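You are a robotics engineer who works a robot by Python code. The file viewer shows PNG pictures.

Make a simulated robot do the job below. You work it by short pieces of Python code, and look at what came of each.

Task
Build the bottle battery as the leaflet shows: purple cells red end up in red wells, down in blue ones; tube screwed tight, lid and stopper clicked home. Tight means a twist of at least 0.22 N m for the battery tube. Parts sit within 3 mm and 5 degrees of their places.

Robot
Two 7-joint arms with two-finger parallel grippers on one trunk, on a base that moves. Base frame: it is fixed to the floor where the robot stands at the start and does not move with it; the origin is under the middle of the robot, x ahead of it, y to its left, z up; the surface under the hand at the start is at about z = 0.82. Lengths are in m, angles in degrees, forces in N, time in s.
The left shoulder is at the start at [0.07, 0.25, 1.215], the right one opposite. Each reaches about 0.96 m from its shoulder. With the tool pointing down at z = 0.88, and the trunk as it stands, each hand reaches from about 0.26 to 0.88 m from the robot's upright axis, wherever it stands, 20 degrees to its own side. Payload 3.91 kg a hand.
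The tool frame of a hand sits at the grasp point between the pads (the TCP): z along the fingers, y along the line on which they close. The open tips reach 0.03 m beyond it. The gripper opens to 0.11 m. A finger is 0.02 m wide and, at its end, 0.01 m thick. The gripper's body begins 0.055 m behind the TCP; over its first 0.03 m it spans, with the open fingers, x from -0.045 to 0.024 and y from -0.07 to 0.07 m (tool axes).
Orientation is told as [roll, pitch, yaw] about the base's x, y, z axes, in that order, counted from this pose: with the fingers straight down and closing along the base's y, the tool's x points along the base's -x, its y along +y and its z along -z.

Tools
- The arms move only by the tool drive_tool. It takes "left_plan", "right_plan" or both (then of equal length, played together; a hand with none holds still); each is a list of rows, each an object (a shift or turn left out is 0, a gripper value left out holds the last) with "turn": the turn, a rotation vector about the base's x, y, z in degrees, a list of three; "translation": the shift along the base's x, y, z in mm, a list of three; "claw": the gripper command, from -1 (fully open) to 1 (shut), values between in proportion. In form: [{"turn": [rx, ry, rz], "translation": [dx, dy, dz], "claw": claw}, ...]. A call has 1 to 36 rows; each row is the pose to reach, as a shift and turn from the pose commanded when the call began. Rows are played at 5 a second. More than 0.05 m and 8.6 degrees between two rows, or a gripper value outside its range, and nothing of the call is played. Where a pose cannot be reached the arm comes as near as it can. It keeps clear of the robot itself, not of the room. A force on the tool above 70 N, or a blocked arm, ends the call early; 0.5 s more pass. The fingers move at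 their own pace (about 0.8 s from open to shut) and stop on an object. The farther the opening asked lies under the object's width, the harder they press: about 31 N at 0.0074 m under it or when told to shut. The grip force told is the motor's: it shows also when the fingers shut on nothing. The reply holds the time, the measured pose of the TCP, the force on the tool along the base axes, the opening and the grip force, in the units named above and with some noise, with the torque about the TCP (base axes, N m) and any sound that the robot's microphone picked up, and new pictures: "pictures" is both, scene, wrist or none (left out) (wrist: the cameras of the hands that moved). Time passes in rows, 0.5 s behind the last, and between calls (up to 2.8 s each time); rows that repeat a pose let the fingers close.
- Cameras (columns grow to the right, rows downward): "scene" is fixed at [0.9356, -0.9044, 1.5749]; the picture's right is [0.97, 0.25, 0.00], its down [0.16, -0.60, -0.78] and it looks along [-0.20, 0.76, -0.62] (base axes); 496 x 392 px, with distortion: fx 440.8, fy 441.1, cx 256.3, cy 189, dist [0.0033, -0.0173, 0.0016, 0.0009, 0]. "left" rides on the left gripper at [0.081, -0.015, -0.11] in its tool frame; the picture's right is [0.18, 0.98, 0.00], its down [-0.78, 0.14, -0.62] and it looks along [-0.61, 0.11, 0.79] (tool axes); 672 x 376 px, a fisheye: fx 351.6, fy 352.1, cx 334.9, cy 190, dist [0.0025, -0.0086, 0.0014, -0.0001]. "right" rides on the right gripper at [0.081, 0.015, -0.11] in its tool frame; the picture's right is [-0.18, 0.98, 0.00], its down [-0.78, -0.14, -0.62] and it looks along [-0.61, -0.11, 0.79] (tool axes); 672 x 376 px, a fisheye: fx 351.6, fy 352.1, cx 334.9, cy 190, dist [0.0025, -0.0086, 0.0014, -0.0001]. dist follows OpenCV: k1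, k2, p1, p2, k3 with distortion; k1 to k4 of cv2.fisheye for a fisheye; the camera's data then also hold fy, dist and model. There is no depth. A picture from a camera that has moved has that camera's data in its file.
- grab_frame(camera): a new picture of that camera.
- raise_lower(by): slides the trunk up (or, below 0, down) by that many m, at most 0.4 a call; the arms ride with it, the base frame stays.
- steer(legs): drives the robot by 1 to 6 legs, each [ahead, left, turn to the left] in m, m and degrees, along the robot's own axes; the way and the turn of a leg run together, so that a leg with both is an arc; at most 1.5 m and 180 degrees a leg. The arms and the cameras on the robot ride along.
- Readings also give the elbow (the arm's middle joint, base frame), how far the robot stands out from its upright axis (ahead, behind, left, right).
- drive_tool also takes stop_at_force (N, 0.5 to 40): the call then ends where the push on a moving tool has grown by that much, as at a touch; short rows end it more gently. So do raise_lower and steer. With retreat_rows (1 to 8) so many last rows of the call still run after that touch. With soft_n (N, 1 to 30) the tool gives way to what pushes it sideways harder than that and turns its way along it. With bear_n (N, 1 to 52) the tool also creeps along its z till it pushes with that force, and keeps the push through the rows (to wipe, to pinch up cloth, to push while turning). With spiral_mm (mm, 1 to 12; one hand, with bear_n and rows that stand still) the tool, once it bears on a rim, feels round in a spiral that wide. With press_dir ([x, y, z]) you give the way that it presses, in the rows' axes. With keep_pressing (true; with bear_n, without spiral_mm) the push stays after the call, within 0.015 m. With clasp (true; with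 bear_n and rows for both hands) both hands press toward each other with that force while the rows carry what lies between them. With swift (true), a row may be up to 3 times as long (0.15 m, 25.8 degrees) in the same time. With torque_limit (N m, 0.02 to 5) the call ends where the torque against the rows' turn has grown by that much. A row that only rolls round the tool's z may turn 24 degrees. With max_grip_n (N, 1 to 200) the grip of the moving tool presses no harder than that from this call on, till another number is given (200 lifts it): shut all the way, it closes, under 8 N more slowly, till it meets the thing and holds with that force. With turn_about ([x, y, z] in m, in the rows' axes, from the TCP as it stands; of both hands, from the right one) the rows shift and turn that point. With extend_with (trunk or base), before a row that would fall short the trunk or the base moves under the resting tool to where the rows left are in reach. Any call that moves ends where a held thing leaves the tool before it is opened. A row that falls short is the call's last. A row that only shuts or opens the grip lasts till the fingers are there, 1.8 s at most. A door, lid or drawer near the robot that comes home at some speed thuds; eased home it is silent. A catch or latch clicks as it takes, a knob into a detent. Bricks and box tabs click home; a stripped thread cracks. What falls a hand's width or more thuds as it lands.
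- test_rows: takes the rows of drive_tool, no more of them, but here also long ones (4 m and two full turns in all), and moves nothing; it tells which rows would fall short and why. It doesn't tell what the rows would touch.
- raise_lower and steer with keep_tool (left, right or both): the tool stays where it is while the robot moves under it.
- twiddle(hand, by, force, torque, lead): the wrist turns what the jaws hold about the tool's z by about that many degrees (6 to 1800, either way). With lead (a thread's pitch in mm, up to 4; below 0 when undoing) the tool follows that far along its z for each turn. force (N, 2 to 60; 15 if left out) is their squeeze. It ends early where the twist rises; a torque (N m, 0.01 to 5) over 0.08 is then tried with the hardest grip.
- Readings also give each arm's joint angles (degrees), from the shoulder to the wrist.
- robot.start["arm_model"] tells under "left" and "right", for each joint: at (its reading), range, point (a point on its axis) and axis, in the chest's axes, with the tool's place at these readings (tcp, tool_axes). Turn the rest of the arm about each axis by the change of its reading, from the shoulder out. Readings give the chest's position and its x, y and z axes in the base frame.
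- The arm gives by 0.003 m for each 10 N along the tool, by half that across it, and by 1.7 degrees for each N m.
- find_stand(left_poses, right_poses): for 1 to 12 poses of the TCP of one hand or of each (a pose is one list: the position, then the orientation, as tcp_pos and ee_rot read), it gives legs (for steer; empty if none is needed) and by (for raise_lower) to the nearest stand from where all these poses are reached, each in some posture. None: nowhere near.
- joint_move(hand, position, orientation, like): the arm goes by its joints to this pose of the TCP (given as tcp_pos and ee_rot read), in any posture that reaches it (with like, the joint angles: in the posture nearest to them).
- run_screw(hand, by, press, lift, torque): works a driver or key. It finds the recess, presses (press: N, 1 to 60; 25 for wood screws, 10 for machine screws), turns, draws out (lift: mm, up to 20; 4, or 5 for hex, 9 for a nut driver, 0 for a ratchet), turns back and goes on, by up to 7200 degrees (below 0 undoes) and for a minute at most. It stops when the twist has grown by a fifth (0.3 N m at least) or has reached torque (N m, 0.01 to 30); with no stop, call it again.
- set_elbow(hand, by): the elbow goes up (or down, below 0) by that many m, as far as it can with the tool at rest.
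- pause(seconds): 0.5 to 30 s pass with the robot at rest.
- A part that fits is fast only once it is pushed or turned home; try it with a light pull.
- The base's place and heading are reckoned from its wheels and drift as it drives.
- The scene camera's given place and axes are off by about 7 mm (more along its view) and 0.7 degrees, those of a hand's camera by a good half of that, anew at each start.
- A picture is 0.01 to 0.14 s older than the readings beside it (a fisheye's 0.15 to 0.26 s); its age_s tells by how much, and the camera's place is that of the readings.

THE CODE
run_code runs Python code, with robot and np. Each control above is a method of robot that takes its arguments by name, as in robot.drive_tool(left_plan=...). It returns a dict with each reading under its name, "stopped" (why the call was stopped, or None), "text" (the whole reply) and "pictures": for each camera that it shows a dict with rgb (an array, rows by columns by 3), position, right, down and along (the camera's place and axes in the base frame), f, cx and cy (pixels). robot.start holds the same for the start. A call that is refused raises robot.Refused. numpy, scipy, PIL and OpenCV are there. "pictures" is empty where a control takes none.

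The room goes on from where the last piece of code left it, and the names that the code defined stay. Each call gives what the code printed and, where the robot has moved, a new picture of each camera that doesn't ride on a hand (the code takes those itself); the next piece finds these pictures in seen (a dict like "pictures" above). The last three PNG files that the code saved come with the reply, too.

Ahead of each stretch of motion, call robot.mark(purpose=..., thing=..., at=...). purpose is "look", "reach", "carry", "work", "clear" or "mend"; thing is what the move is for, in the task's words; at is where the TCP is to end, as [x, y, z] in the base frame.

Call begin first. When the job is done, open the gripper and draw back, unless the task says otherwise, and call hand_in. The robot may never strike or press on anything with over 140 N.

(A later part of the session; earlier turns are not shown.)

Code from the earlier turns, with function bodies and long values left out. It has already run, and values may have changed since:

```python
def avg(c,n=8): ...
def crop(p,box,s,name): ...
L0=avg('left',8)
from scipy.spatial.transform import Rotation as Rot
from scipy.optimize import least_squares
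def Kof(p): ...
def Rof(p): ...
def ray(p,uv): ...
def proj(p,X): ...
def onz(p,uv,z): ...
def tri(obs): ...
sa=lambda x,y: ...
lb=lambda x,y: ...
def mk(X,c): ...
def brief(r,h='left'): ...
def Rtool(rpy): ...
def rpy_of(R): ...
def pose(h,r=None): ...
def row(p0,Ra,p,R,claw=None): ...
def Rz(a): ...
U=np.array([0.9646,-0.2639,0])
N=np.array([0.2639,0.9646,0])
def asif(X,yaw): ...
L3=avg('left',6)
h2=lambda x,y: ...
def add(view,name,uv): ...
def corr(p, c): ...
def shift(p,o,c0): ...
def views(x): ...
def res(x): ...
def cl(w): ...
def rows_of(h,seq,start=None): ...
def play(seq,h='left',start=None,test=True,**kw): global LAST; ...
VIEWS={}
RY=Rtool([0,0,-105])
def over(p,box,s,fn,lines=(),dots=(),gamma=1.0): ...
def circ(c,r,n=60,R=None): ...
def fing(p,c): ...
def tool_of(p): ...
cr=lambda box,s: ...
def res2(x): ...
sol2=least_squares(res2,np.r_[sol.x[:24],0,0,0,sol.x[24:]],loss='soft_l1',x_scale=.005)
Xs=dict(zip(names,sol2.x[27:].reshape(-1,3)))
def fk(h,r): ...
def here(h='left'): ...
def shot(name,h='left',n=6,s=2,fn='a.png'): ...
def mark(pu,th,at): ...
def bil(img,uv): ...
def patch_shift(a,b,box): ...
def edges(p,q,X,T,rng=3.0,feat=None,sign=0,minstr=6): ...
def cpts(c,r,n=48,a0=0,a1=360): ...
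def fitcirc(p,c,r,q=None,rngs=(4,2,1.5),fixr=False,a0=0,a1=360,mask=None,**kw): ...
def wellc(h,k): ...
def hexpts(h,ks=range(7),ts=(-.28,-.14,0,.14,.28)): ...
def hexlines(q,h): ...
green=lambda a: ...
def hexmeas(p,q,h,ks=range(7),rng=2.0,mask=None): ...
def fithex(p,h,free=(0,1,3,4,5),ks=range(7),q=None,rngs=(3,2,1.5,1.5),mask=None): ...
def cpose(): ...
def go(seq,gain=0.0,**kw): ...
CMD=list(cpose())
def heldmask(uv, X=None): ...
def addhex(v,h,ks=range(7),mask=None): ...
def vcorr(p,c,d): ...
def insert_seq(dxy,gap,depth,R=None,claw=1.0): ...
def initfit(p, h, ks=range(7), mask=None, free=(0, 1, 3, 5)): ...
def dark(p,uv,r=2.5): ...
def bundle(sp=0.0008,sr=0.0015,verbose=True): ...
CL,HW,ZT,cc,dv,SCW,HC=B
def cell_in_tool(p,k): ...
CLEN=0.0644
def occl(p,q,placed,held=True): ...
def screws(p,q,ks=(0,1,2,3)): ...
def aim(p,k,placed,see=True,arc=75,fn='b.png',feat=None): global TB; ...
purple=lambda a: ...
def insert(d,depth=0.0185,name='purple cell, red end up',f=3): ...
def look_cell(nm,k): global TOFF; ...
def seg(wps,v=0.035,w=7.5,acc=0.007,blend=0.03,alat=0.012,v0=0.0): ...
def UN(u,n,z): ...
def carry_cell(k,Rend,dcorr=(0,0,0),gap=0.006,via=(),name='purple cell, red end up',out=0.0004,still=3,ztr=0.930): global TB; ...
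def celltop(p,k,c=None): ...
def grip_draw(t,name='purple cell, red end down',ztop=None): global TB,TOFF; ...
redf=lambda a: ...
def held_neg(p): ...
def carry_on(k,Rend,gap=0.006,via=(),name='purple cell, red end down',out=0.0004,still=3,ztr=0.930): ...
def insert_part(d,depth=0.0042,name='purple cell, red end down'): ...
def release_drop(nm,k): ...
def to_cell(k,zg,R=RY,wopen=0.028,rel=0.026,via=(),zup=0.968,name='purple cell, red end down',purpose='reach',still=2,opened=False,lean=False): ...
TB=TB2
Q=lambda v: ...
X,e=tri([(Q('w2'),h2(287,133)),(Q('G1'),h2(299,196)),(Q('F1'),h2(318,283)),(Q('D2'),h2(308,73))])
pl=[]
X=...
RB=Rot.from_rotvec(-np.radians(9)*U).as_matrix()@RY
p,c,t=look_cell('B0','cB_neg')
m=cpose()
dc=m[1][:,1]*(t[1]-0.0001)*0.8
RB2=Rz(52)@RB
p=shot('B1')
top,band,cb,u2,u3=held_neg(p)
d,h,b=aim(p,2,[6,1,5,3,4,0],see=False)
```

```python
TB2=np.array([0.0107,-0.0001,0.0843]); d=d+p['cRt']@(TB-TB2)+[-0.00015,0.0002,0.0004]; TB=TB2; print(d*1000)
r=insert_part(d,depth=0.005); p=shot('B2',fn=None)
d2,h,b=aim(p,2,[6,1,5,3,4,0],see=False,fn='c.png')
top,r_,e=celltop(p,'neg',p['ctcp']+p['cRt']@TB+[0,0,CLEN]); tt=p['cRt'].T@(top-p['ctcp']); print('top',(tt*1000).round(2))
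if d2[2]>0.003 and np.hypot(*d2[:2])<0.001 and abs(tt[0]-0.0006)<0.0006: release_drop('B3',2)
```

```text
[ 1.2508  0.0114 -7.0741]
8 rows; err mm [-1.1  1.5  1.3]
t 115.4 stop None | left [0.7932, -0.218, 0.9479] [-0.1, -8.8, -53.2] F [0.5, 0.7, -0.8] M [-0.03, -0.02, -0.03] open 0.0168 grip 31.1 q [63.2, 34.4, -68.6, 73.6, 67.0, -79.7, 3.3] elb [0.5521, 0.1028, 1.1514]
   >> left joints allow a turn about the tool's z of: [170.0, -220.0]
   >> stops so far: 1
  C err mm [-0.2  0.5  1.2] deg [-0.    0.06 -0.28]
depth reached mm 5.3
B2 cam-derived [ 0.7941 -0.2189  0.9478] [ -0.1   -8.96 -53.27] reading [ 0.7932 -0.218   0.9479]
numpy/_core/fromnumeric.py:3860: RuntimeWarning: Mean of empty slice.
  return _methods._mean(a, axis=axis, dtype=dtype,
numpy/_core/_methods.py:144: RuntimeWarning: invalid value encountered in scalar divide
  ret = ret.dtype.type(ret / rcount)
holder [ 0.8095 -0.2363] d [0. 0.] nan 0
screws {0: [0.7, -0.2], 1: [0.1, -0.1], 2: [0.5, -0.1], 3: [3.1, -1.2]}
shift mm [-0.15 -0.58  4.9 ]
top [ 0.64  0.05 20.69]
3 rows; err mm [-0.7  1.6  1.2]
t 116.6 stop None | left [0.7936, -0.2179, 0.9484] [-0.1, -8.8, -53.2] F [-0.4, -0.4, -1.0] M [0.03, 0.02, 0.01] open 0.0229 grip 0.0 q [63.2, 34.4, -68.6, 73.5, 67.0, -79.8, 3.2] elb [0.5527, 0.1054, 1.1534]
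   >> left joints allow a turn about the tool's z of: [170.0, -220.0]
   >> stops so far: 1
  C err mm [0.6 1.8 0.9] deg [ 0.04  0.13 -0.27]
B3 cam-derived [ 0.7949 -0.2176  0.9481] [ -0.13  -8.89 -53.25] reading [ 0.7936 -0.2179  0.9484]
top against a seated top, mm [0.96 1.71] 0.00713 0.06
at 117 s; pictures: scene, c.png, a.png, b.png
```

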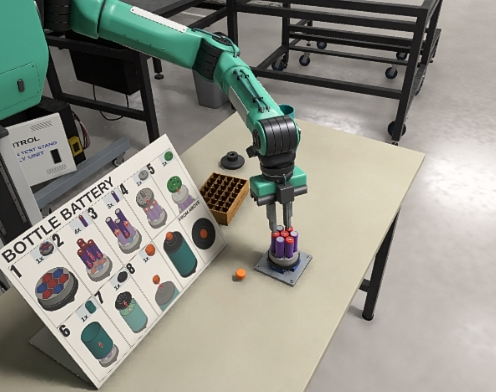

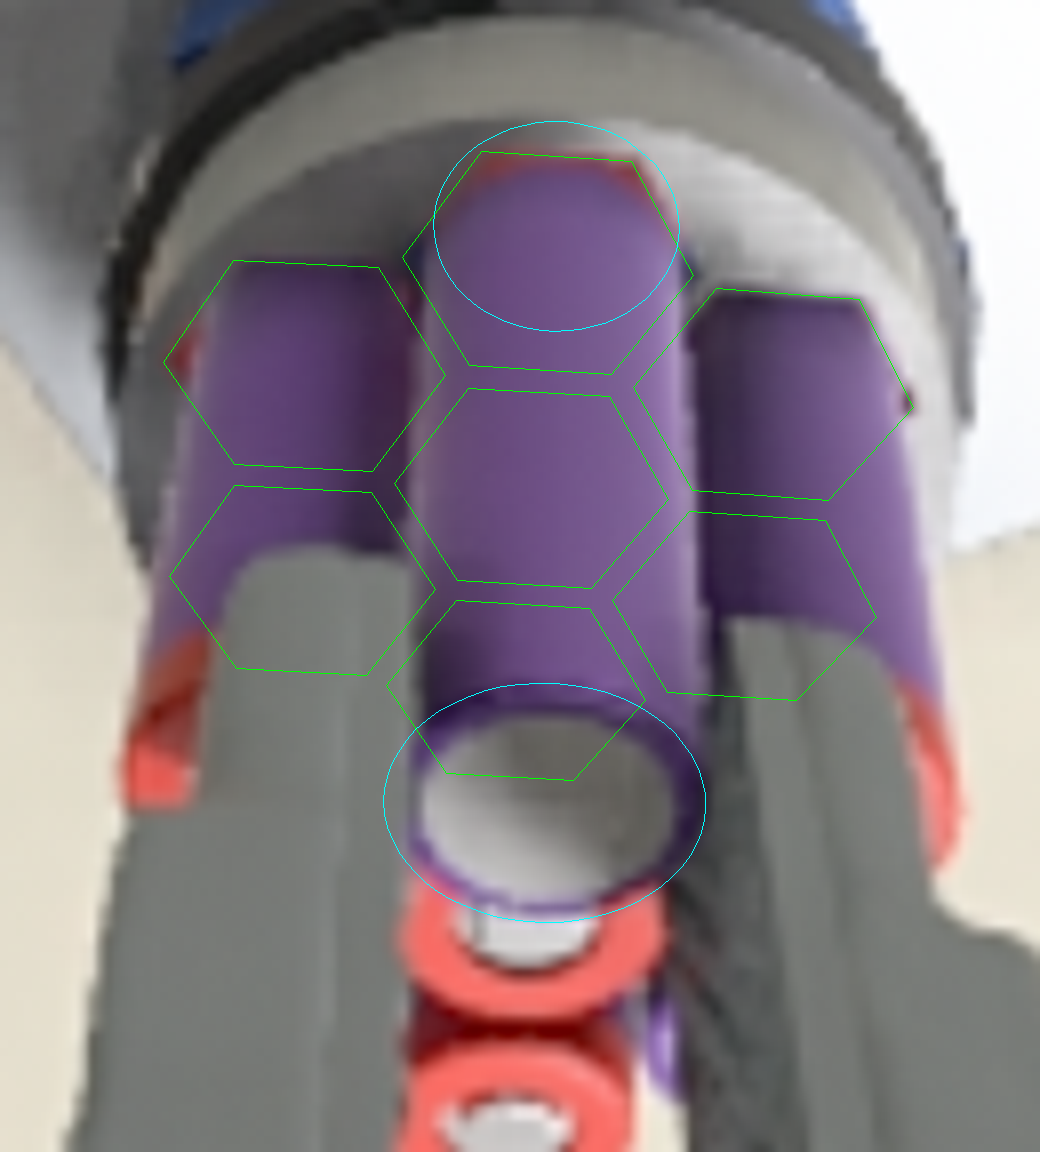

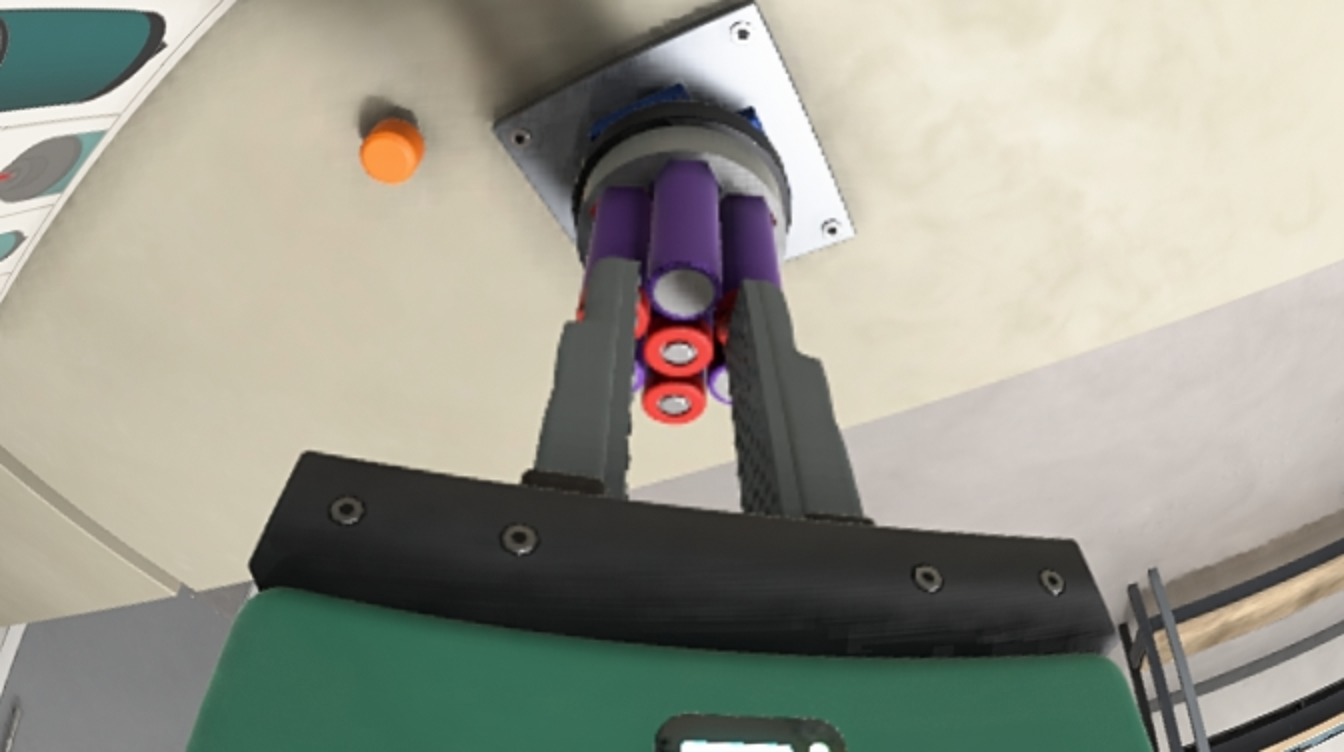

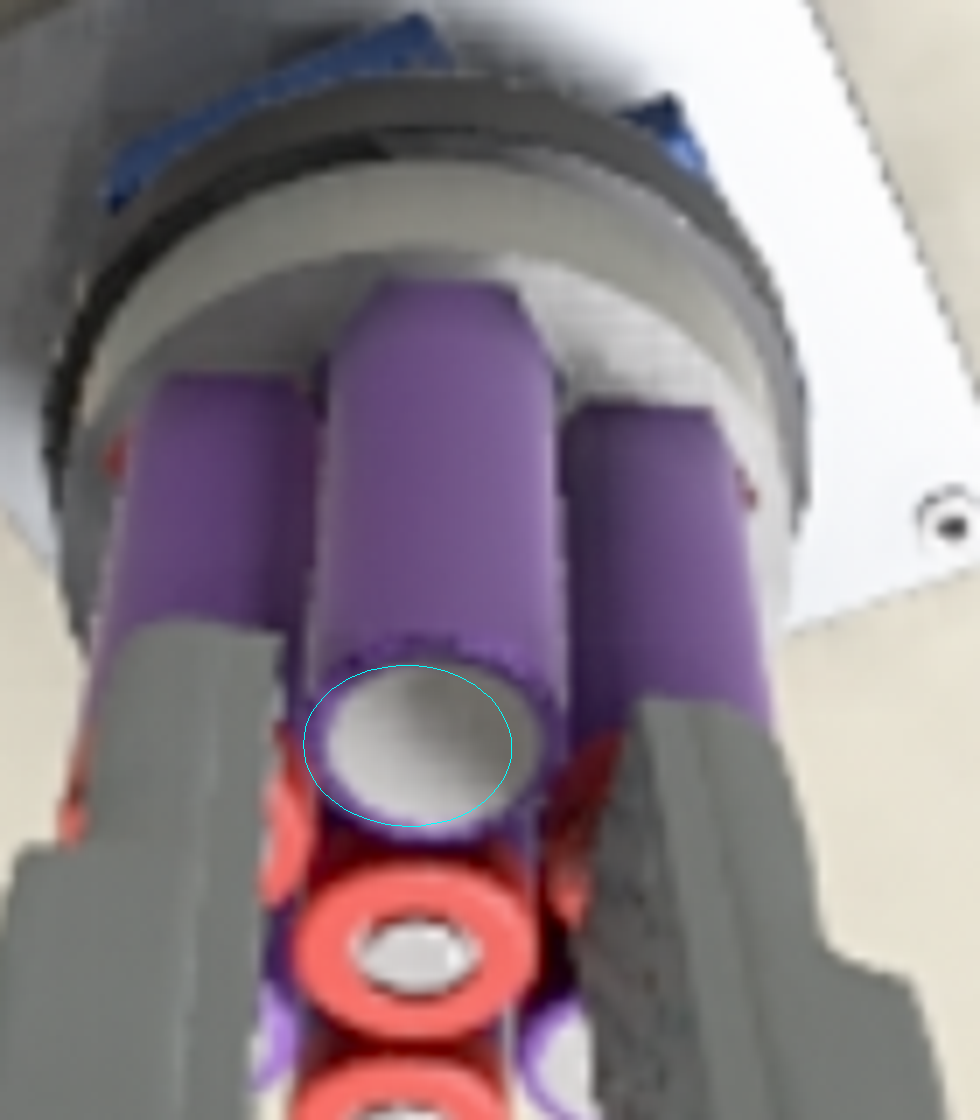

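```python
q0=shift(corr(L0,CL),sol2.x[18:21],np.zeros(3)); b_=cr((215,145),16)
Y=onz(q0,[b_(*x) for x in [(465,378),(660,478),(665,660),(500,735),(300,640),(285,460)]],0.833); c_=Y.mean(0); print(c_,np.hypot(*(Y-c_)[:,:2].T),np.degrees(np.arctan2(*(Y-c_)[:,1::-1].T))%60)
print(tri([(Q('A1'),h2(1329,389)),(corr(L3,CL),h2(1058,188)),(q0,b_(438,680))]))
PL=np.array([0.7275,0.1355,0.848])
R50=Rtool([0,0,-45])
a=CMD[0].copy(); hv=np.array([PL[0],PL[1],0.915])
mark('reach','grey plate',hv)
seq=seg([(a,CMD[1],cl(.023)),(a+[0,0,.03],CMD[1],cl(.023)),([hv[0],hv[1],0.965],R50,cl(.03)),(hv,R50,cl(.03))],blend=[0,.016,.04,0],acc=0.006); seq+=[seq[-1]]*3
r=go(seq); p=shot('P0')
S5=avg('scene',8); over(S5,(255,220,315,285),14,'b.png')
```

```text
[0.7249 0.1339 0.833 ] [0.0202 0.0205 0.0197 0.0202 0.0208 0.0201] [4.4499 5.9623 4.3966 6.7144 5.4118 5.2586]
(array([0.7271, 0.1328, 0.8478]), [[-0.1, -1.1], [0.7, 0.8], [-0.3, -0.2]])
23 rows; err mm [0.7 1.3 0.3]
t 121.9 stop None | left [0.7282, 0.1368, 0.9153] [-0.1, 0.0, -45.0] F [0.1, -0.1, -0.5] M [-0.01, -0.01, -0.04] open 0.0295 grip 0.2 q [48.0, 72.4, -65.7, 88.5, 78.3, -73.6, -8.6] elb [0.4278, 0.3301, 1.2183]
   >> left joints allow a turn about the tool's z of: [160.0, -180.0]
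   >> stops so far: 1
  C err mm [-0.7  0.6  1.2] deg [-0.17  0.16  0.02]
P0 cam-derived [0.7268 0.1361 0.9162] [ -0.24  -0.01 -44.98] reading [0.7282 0.1368 0.9153]
at 122 s; pictures: scene, a.png, b.png
```

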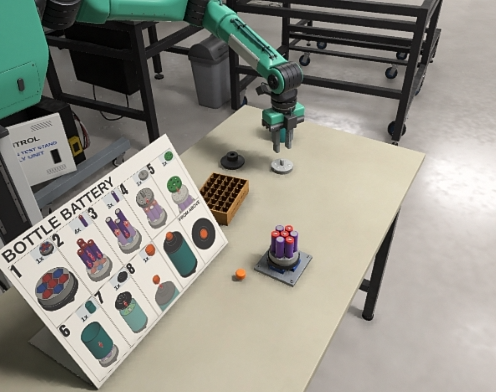

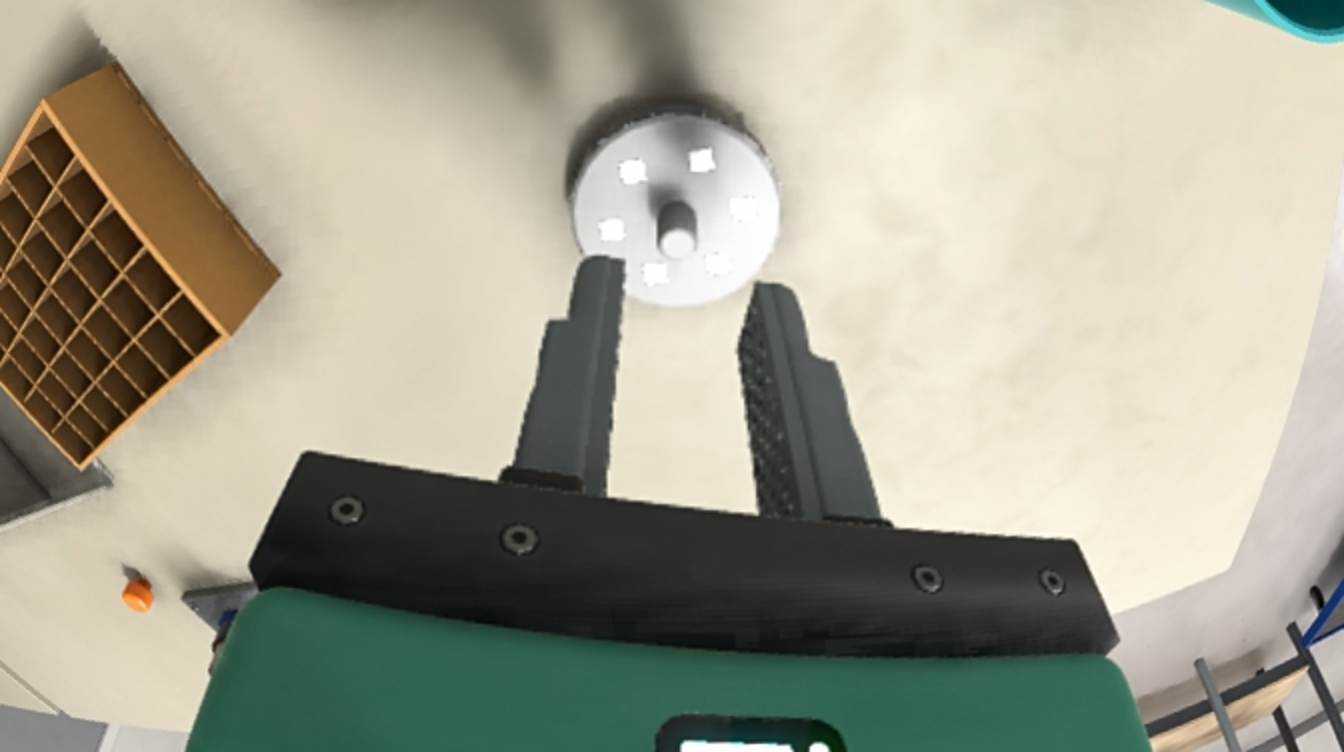

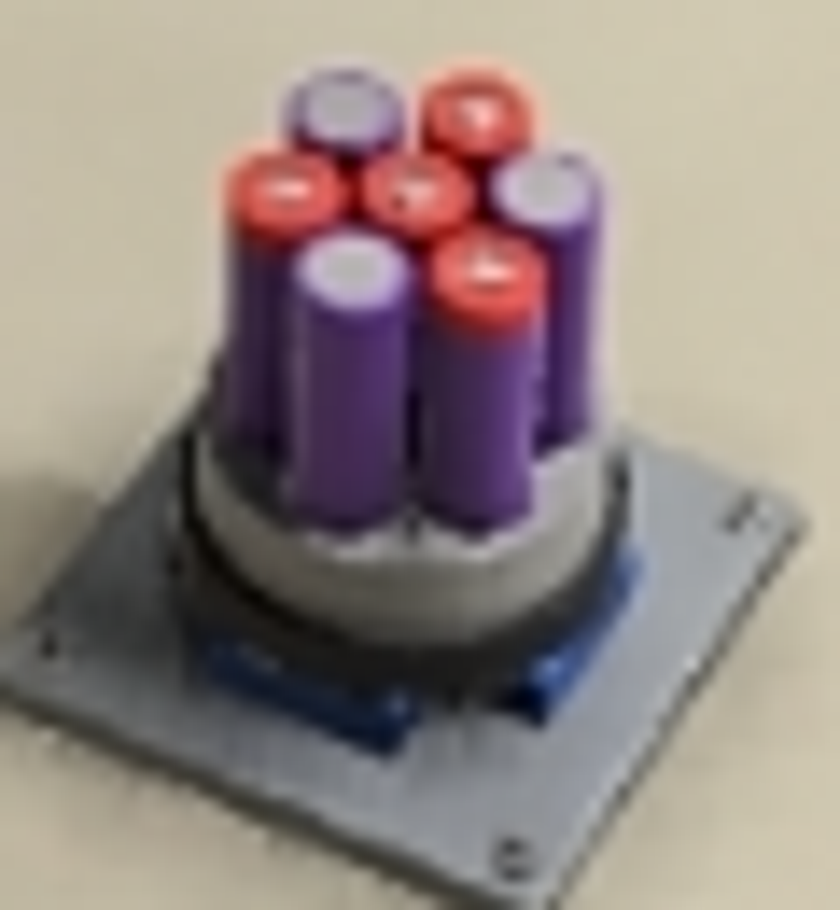

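```python
p=VIEWS['P0']; q=corr(p,CL)
def bright(p,uv,r=9,th=None):
    G=p['f64'].mean(2); uv=np.array(uv,float)
    for it in range(4):
        yy,xx=np.mgrid[-r:r+.01:.5,-r:r+.01:.5]; val=bil(G[...,None],np.stack([xx+uv[0],yy+uv[1]],-1))[...,0]; rr=np.hypot(xx,yy)
        t_=(np.median(val[rr<2.5])+np.percentile(val[(rr>r-1)&(rr<r+.5)],90))/2; w=(val>t_)&(rr<r)
        uv=uv+[xx[w].mean(),yy[w].mean()]
    return uv
pads=np.array([bright(p,h2(*x)) for x in [(632,171),(701,160),(743,208),(718,263),(654,273),(611,230)]])
for z in(0.830,0.833,0.836):
    Y=onz(q,pads,z); c_=Y.mean(0); print(z,c_,np.hypot(*(Y-c_)[:,:2].T).round(4),(np.degrees(np.arctan2(*(Y-c_)[:,1::-1].T))%60).round(1))
Y=onz(q,pads,0.833); PC=Y.mean(0)
rim,rr,e,uvr=fitcirc(p,PC,0.032,rngs=(3,2,1.5)); print('rim',rim,rr,e)
for z in (0.846,0.849,0.852): print(z,onz(q,h2(678,241),z))
over(p,(275,40,400,165),10,'b.png',[(proj(q,circ(rim,rr)),'cyan'),(proj(q,circ([*rim[:2],0.823],rr)),'red'),(proj(q,circ([*rim[:2],0.849],.005)),'cyan'),(proj(q,circ([*rim[:2],0.833],.005)),'cyan')],dots=[(pads,'red')])
over(VIEWS['A1'],(620,145,672,220),14,'c.png')
```

```text
0.83 [0.729  0.1331 0.83  ] [0.0207 0.0204 0.0206 0.0204 0.0207 0.0206] [5.7 4.9 5.8 5.9 5.5 5.7]
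0.833 [0.7278 0.1339 0.833 ] [0.0204 0.0201 0.0203 0.0201 0.0204 0.0203] [5.7 4.9 5.8 5.9 5.5 5.7]
0.836 [0.7267 0.1346 0.836 ] [0.02   0.0198 0.02   0.0198 0.0201 0.02  ] [5.7 4.9 5.8 5.9 5.5 5.7]
rim [0.7277 0.1338 0.833 ] 0.031205721888814666 0.10750202228763939
0.846 [0.7286 0.1334 0.846 ]
0.849 [0.7274 0.1342 0.849 ]
0.852 [0.7261 0.135  0.852 ]
at 122 s; pictures: b.png, c.png
```

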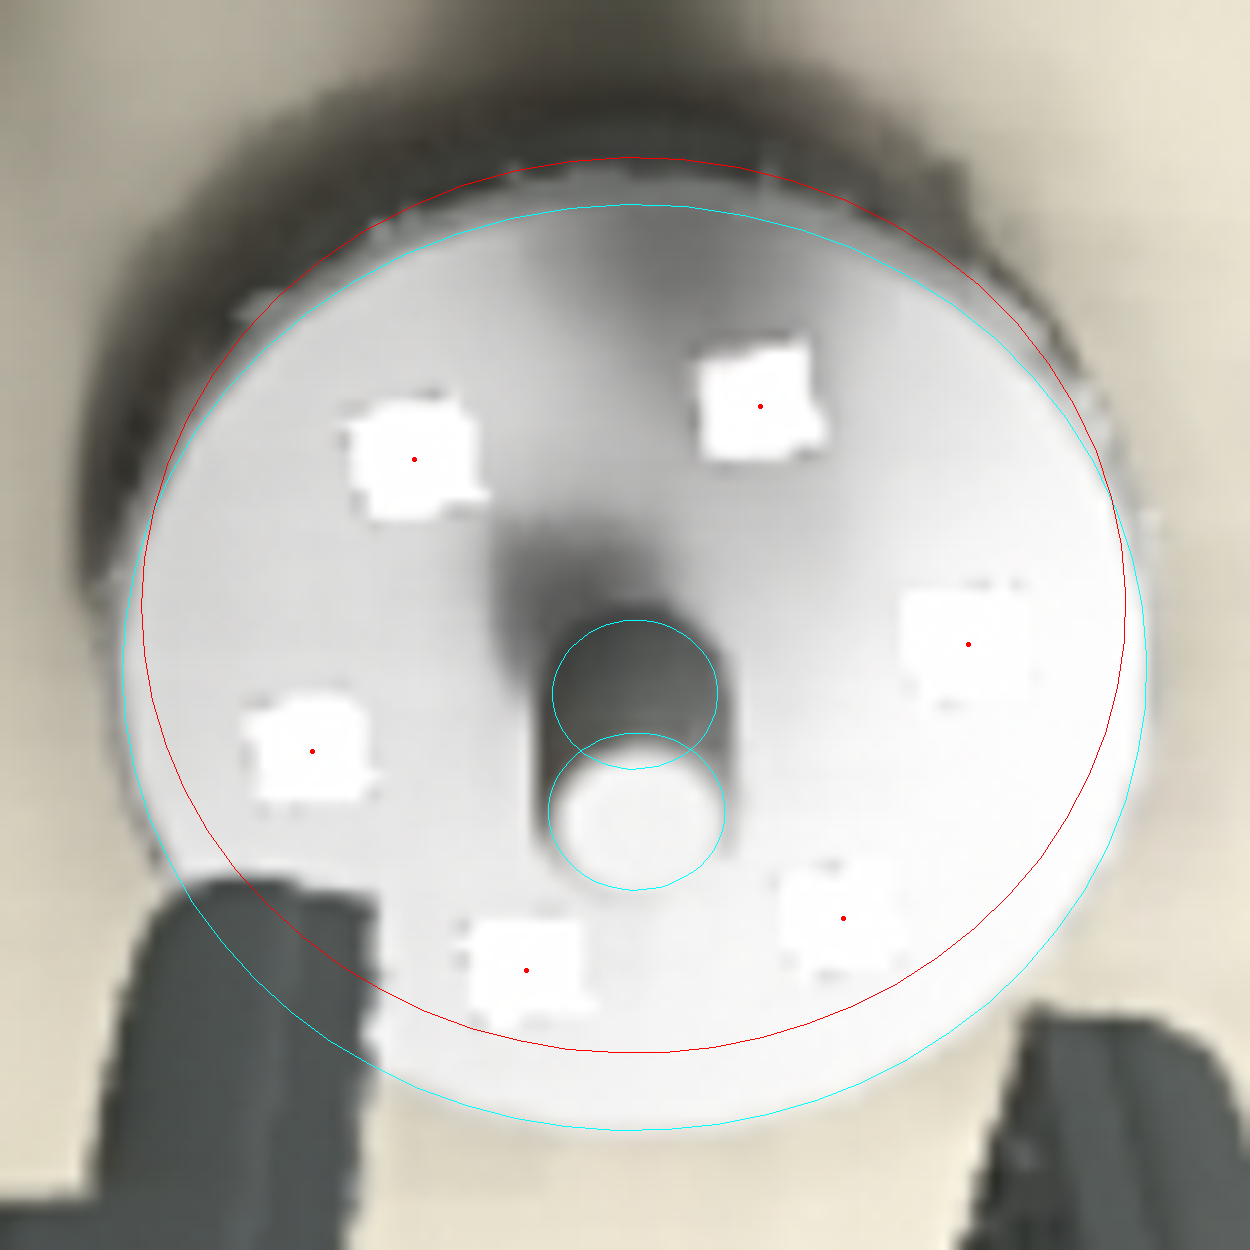

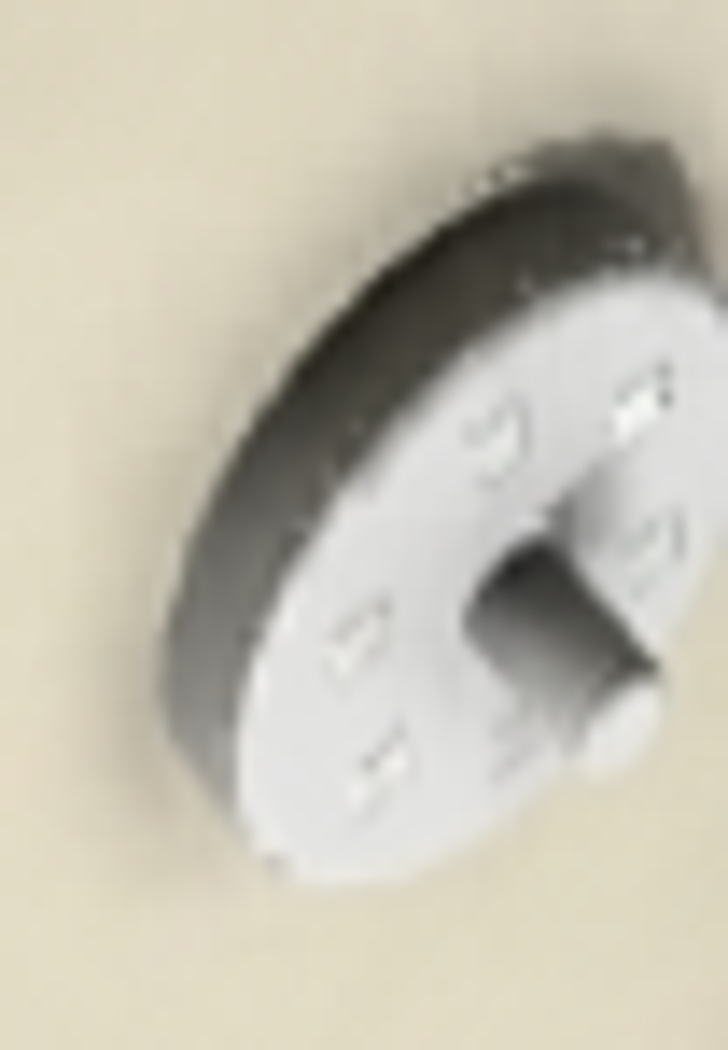

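```python
Y=onz(q,pads,0.8325); PC=Y.mean(0); print(PC)
m=cpose(); CMD[0]=CMD[0]+0.6*(m[0]-CMD[0])
g=CMD[0]+(np.array([PC[0],PC[1],0.8647])-m[0]-m[1][:,1]*0.0001); g[2]=0.8645
Rg=Rtool([0.1,0,-45])
mark('reach','grey plate',g)
seq=seg([(CMD[0],CMD[1],cl(.03)),(g,Rg,cl(.022))],v=0.02,acc=0.005)+[(g,Rg,cl(.022)),(g,Rg,1.0)]
r=go(seq); p=shot('P1')
over(p,(260,50,420,210),7,'b.png')
```

```text
[0.728  0.1337 0.8325]
9 rows; err mm [ 0.9  0.1 -0.4]
t 124.1 stop None | left [0.7291, 0.1335, 0.8641] [0.0, 0.0, -45.0] F [0.7, 0.1, 1.2] M [-0.01, 0.01, 0.02] open 0.0106 grip 31.0 q [44.6, 68.9, -66.7, 83.9, 76.3, -68.8, -9.5] elb [0.4343, 0.3179, 1.1903]
   >> left joints allow a turn about the tool's z of: [160.0, -180.0]
   >> stops so far: 1
  C err mm [1.9 0.7 0.4] deg [-0.25  0.04 -0.11]
P1 cam-derived [0.7301 0.1341 0.8649] [ -0.11  -0.15 -45.11] reading [0.7291 0.1335 0.8641]
at 124 s; pictures: scene, a.png, b.png
```

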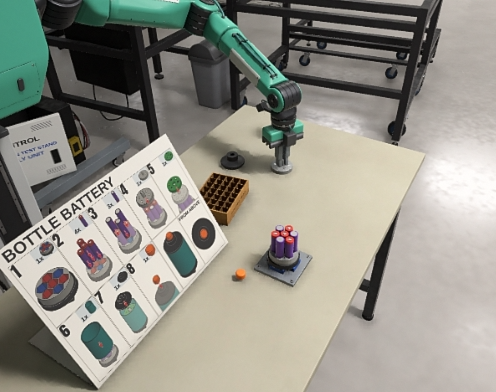

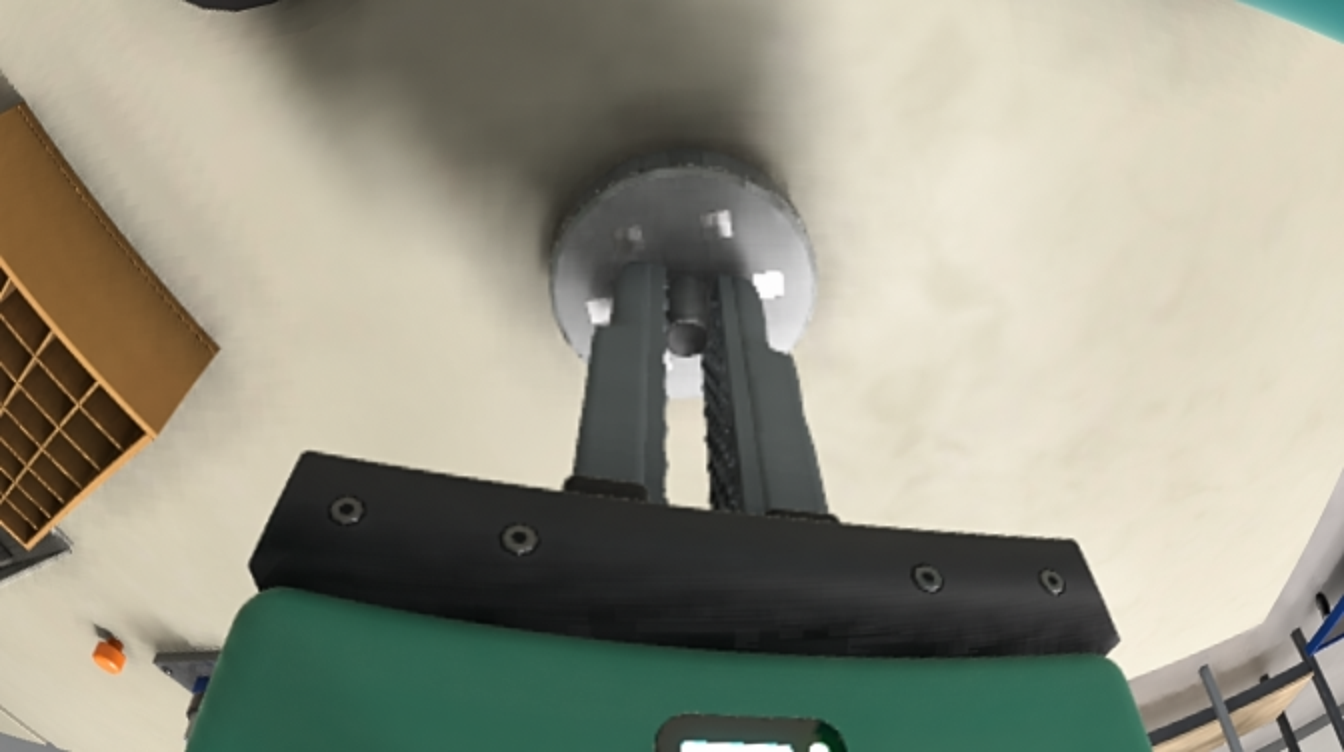

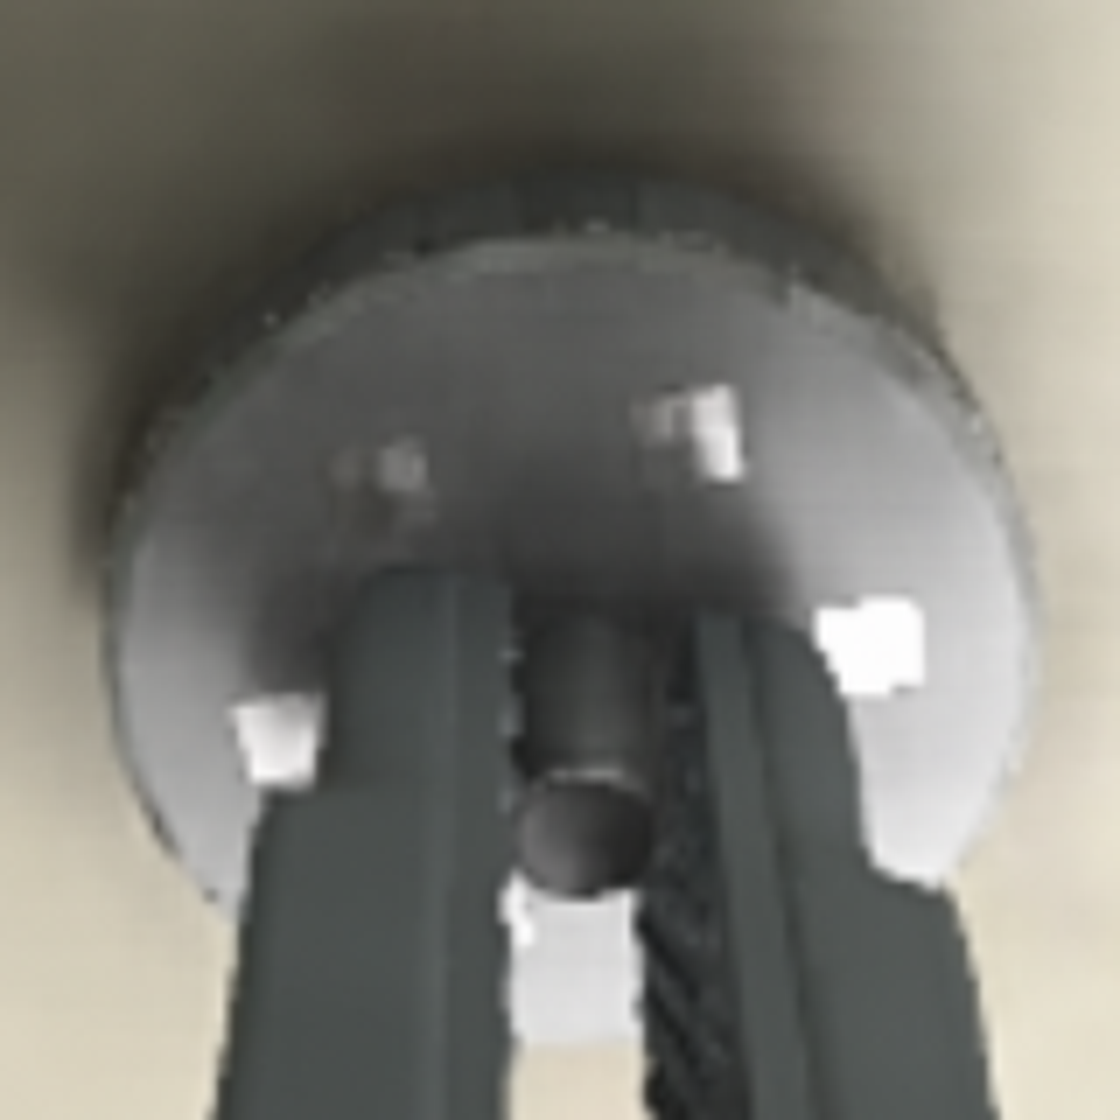

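```python
p=VIEWS['P1']; q=corr(p,CL)
rim,rr,e,uvr=fitcirc(p,[0.7295,0.134,0.8325],0.0312,rngs=(3,2,1.5),a0=135-110,a1=135+110); print('rim',rim,rr,e,p['cRt'].T@(rim-p['ctcp']))
TP=p['cRt'].T@(rim-p['ctcp'])   # plate top centre in tool
Rh=Rz(8.45)@Rtool([0,0,-45])
a=CMD[0].copy(); hv=np.array([HW[0],HW[1],0.9162+0.006+0.0105])-Rh@TP
mark('carry','grey plate',hv)
seq=seg([(a,CMD[1],1.0),([a[0]+.005,a[1]-.02,0.985],Rg,1.0),([hv[0],hv[1],0.99],Rh,1.0),(hv,Rh,1.0)],blend=[0,.09,.02,0],acc=0.006); seq+=[seq[-1]]*3
r=go(seq); p=shot('P2'); q=corr(p,CL)
print({k:v[1] for k,v in screws(p,q).items()})
over(p,(260,30,420,210),7,'b.png',hexlines(q,HW))
```

```text
rim [0.7291 0.1338 0.8325] 0.031862897485586135 0.1881918605453961 [ 0.0005 -0.001   0.0324]
23 rows; err mm [ 0.4 -0.6  0. ]
t 129.4 stop None | left [0.8109, -0.2365, 0.9651] [0.0, 0.0, -36.7] F [-0.2, 0.1, -0.6] M [-0.01, -0.02, -0.03] open 0.0106 grip 31.0 q [67.5, 26.8, -68.7, 61.8, 67.4, -89.3, 15.9] elb [0.5691, 0.0493, 1.1693]
   >> left joints allow a turn about the tool's z of: [190.0, -160.0]
   >> stops so far: 1
  C err mm [ 0.4 -0.9 -0.3] deg [-0.16 -0.1  -0.22]
P2 cam-derived [ 0.8108 -0.2368  0.9648] [ -0.07  -0.17 -36.77] reading [ 0.8109 -0.2365  0.9651]
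{0: array([1.2, 0.8]), 1: array([0.4, 1.9]), 2: array([1.1, 1.3]), 3: array([10.8,  2.2])}
at 129 s; pictures: scene, a.png, b.png
```

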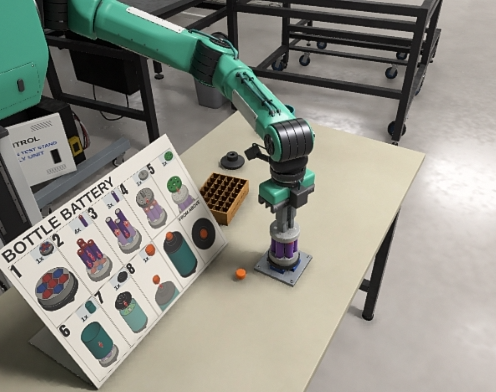

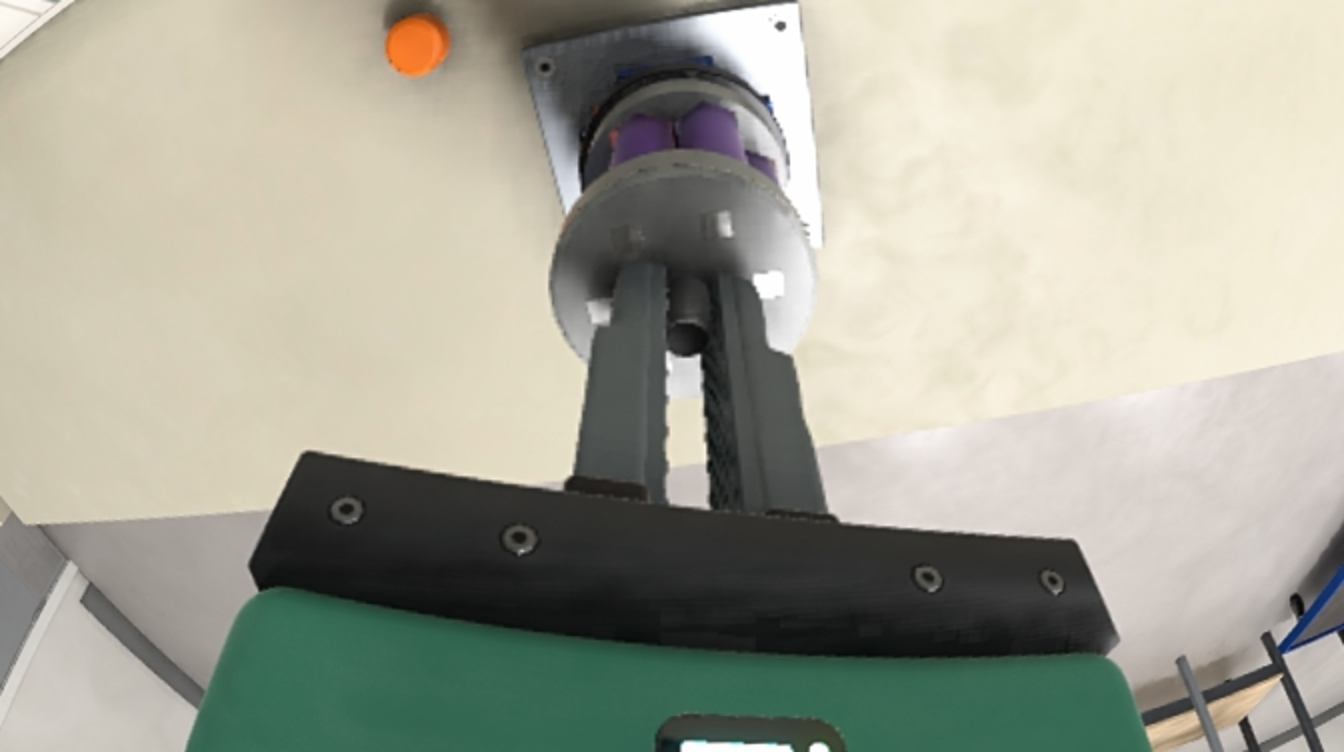

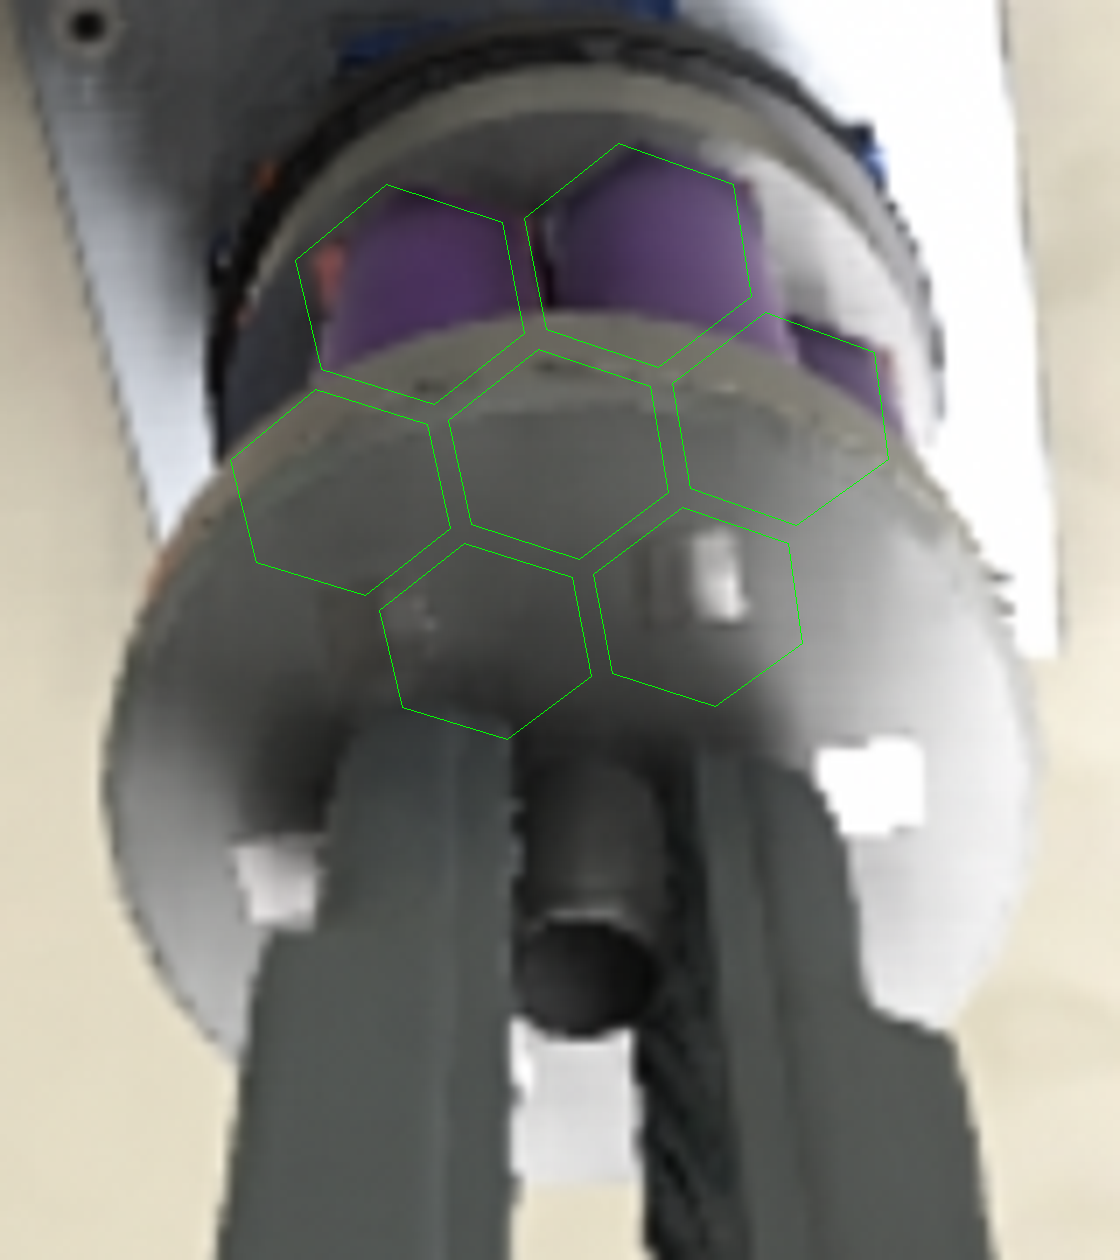

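```python
p=VIEWS['P2']; q=corr(p,CL); xa=180-36.77
c0=p['ctcp']+p['cRt']@TP
def fitmulti(p,c,arcs,r,q=None,fixr=False,rngs=(3,2,1.5),feat=None,n=25):
    """arcs: (dz, dr, a0, a1); one centre xy and one radius"""
    q=q or corr(p,CL); c=np.array(c,float)
    for rng in rngs:
        Ys=[];DR=[];UV=[]
        for dz,dr,a0,a1 in arcs:
            X,T=cpts(c+[0,0,dz],r+dr,n,a0,a1); uv,nn,ok=edges(p,q,X,T,rng,feat=feat)
            if ok.sum()>1: Ys.append(onz(q,uv[ok],c[2]+dz)); DR+= [dr]*ok.sum(); UV.append(uv[ok])
        Y=np.vstack(Ys); DR=np.array(DR)
        f=lambda x:(np.hypot(Y[:,0]-x[0],Y[:,1]-x[1])-DR-(r if fixr else x[2]))*1000
        s=least_squares(f,[c[0],c[1],r],loss='cauchy',f_scale=.15,x_scale=.001); c[:2]=s.x[:2]; r=r if fixr else s.x[2]
    return c,r,float(np.median(np.abs(s.fun))),np.vstack(UV)
cP,rP,e,uv=fitmulti(p,c0,[(-.001,0,xa+75,xa+112),(-.001,0,xa-115,xa-75),(-.0005,-.0004,xa+172,xa+184)],0.0322); print(cP,rP,e,p['cRt'].T@(cP-p['ctcp']))
for dz in(-.009,-.010,-.011): print(dz,fitmulti(p,cP,[(dz,0,xa-45,xa+45)],rP,fixr=True)[0]-cP)
def msk(uv,X): return (np.hypot(*(X[:,:2]-HW[:2]).T)>0.026)&(uv[:,1]<82)
h,e,n=fithex(p,HW+[.001,.001,0,0,0,0],free=(0,1),ks=[1,2,3],mask=msk,rngs=(2,1.5)); print(h,e,n)
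over(p,(260,30,420,210),7,'b.png',hexlines(q,h)[1:4]+[(proj(q,circ(cP-[0,0,.001],rP)),'cyan'),(proj(q,circ(cP-[0,0,.0105],rP)),'red')],dots=[(uv,'yellow')],gamma=.7)
# holder's outer circles from the early close views
for v in('w2','i3','G1'):
    pp=VIEWS[v]; hh=fithex(pp,HW,free=(0,1),ks=[0,1,2,3,5] if v!='G1' else [0,2],mask=heldmask,rngs=(3,2,1.5))[0]
    print(v,hh[:2],fitcirc(pp,hh[:3],0.033,a0=75-70,a1=75+70,rngs=(3,2,1.5))[:3])
```

```text
[ 0.8094 -0.2367  0.9324] 0.031971155500103106 0.13253099203994895 [ 0.0013 -0.0008  0.0324]
-0.009 [-0.0011  0.0011  0.    ]
-0.01 [-0.0007  0.001   0.    ]
-0.011 [-0.0004  0.0009  0.    ]
[ 0.8102 -0.2345  0.8678 14.048   0.0204  0.0184] 0.15655996912149583 13
w2 [ 0.8086 -0.2361] (array([ 0.8086, -0.2365,  0.8678]), np.float64(0.03313848872734042), 0.0829247965812227)
i3 [ 0.8094 -0.2367] (array([ 0.8095, -0.2367,  0.8678]), np.float64(0.03274143151004816), 0.05177149379752277)
G1 [ 0.8098 -0.2365] (array([ 0.8098, -0.2365,  0.8678]), np.float64(0.03276949786023427), 0.0694764838238826)
at 129 s; pictures: b.png
```

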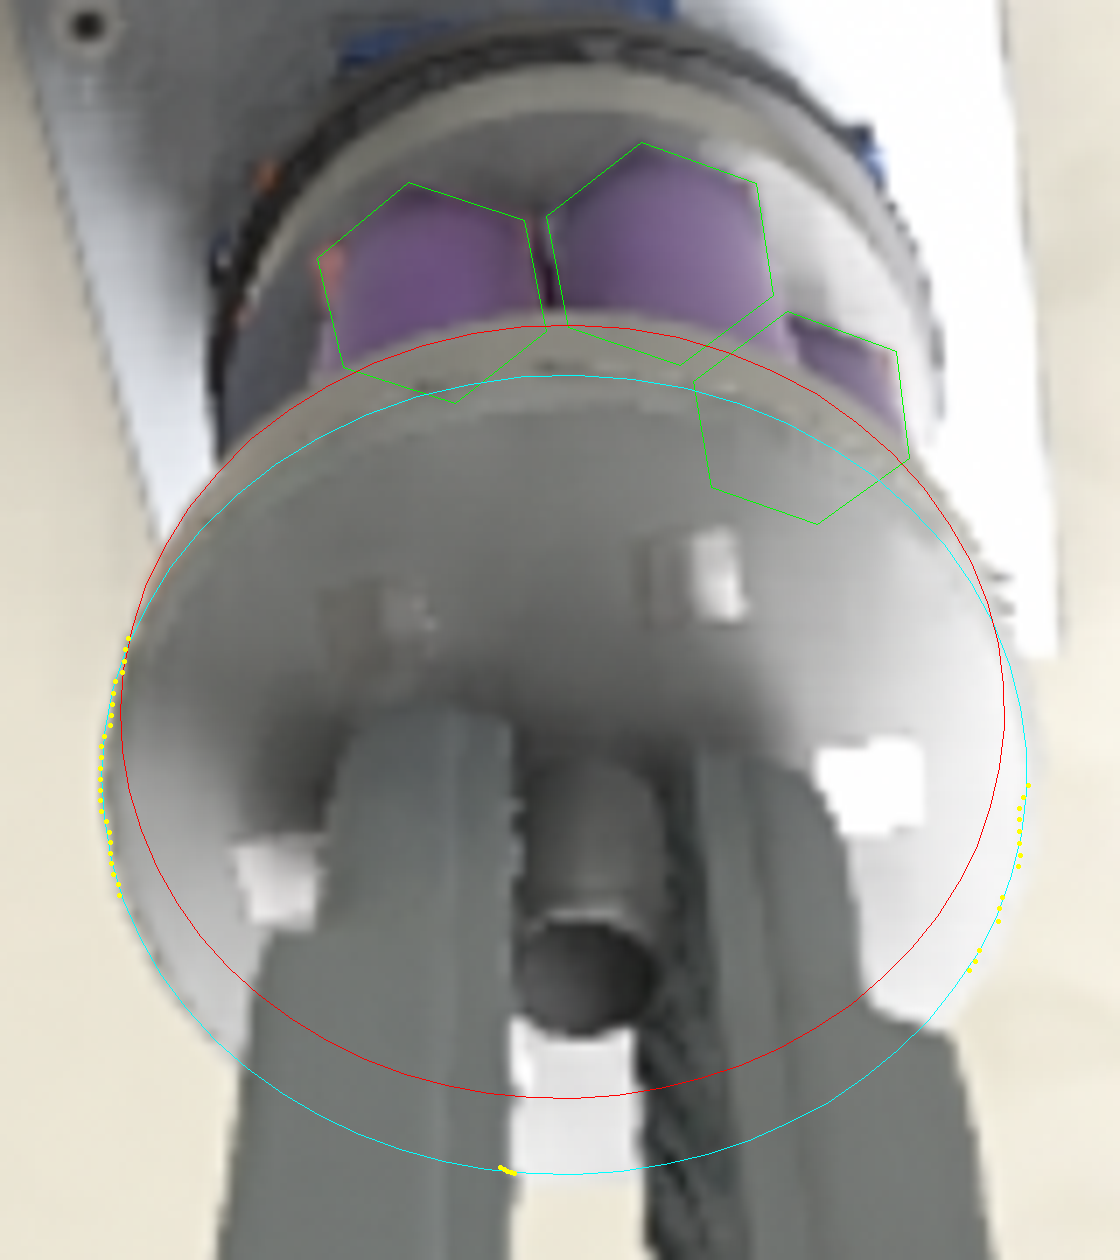

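```python
TP=np.array([0.0011,-0.0001,0.0324]); c0=p['ctcp']+p['cRt']@TP
d=np.array([0.8103,-0.2347])-c0[:2]; print(d*1000)
a=CMD[0].copy(); dd=np.array([*d,0]); z0=p['ctcp'][2]
zs=[.0015,.0033,.0048,.006,.0073,.0088,.0105,.012,.0135,.015,.0165]
seq=[(a+dd*(0.7 if i==0 else 1)-[0,0,z],CMD[1],1.0) for i,z in enumerate(zs)]
mark('carry','grey plate',a+dd-[0,0,.013])
r=go(seq,stop_at_force=3); p=shot('P3'); q=corr(p,CL)
print('plate top z',(p['ctcp']+p['cRt']@TP)[2],'went down',z0-p['ctcp'][2]); print({k:v[1] for k,v in screws(p,q).items()})
S6=avg('scene',8); over(S6,(255,205,315,285),14,'b.png')
```

```text
[0.3428 1.5865]
11 rows; err mm [ 0.1 -0.8 12.1]
t 131.1 stop stopped in row 6 (left hand): the force on the tool changed by as much as was asked; the commanded pose now lies on the row's line, as far along as the tool got | left [0.8109, -0.2351, 0.9607] [0.0, 0.0, -36.7] F [0.5, 0.2, 0.2] M [0.01, -0.02, 0.03] open 0.0106 grip 30.4 q [67.2, 26.9, -68.7, 61.8, 67.2, -88.9, 15.7] elb [0.566, 0.0512, 1.1653]
   >> left joints allow a turn about the tool's z of: [190.0, -160.0]
   >> stops so far: 1
   >> stopped in row 6 (left hand): the force on the tool changed by as much as was asked; the commanded pose now lies on the row's line, as far along as the tool got
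P3 cam-derived [ 0.8116 -0.2337  0.9623] [ -0.05  -0.05 -36.74] reading [ 0.8109 -0.2351  0.9607]
plate top z 0.9298538879099549 went down 0.0025685018607307653
{0: array([1.4, 1.1]), 1: array([-10.6, -11.2]), 2: array([1.2, 0.9]), 3: array([10. ,  6.5])}
at 131 s; pictures: scene, a.png, b.png
```

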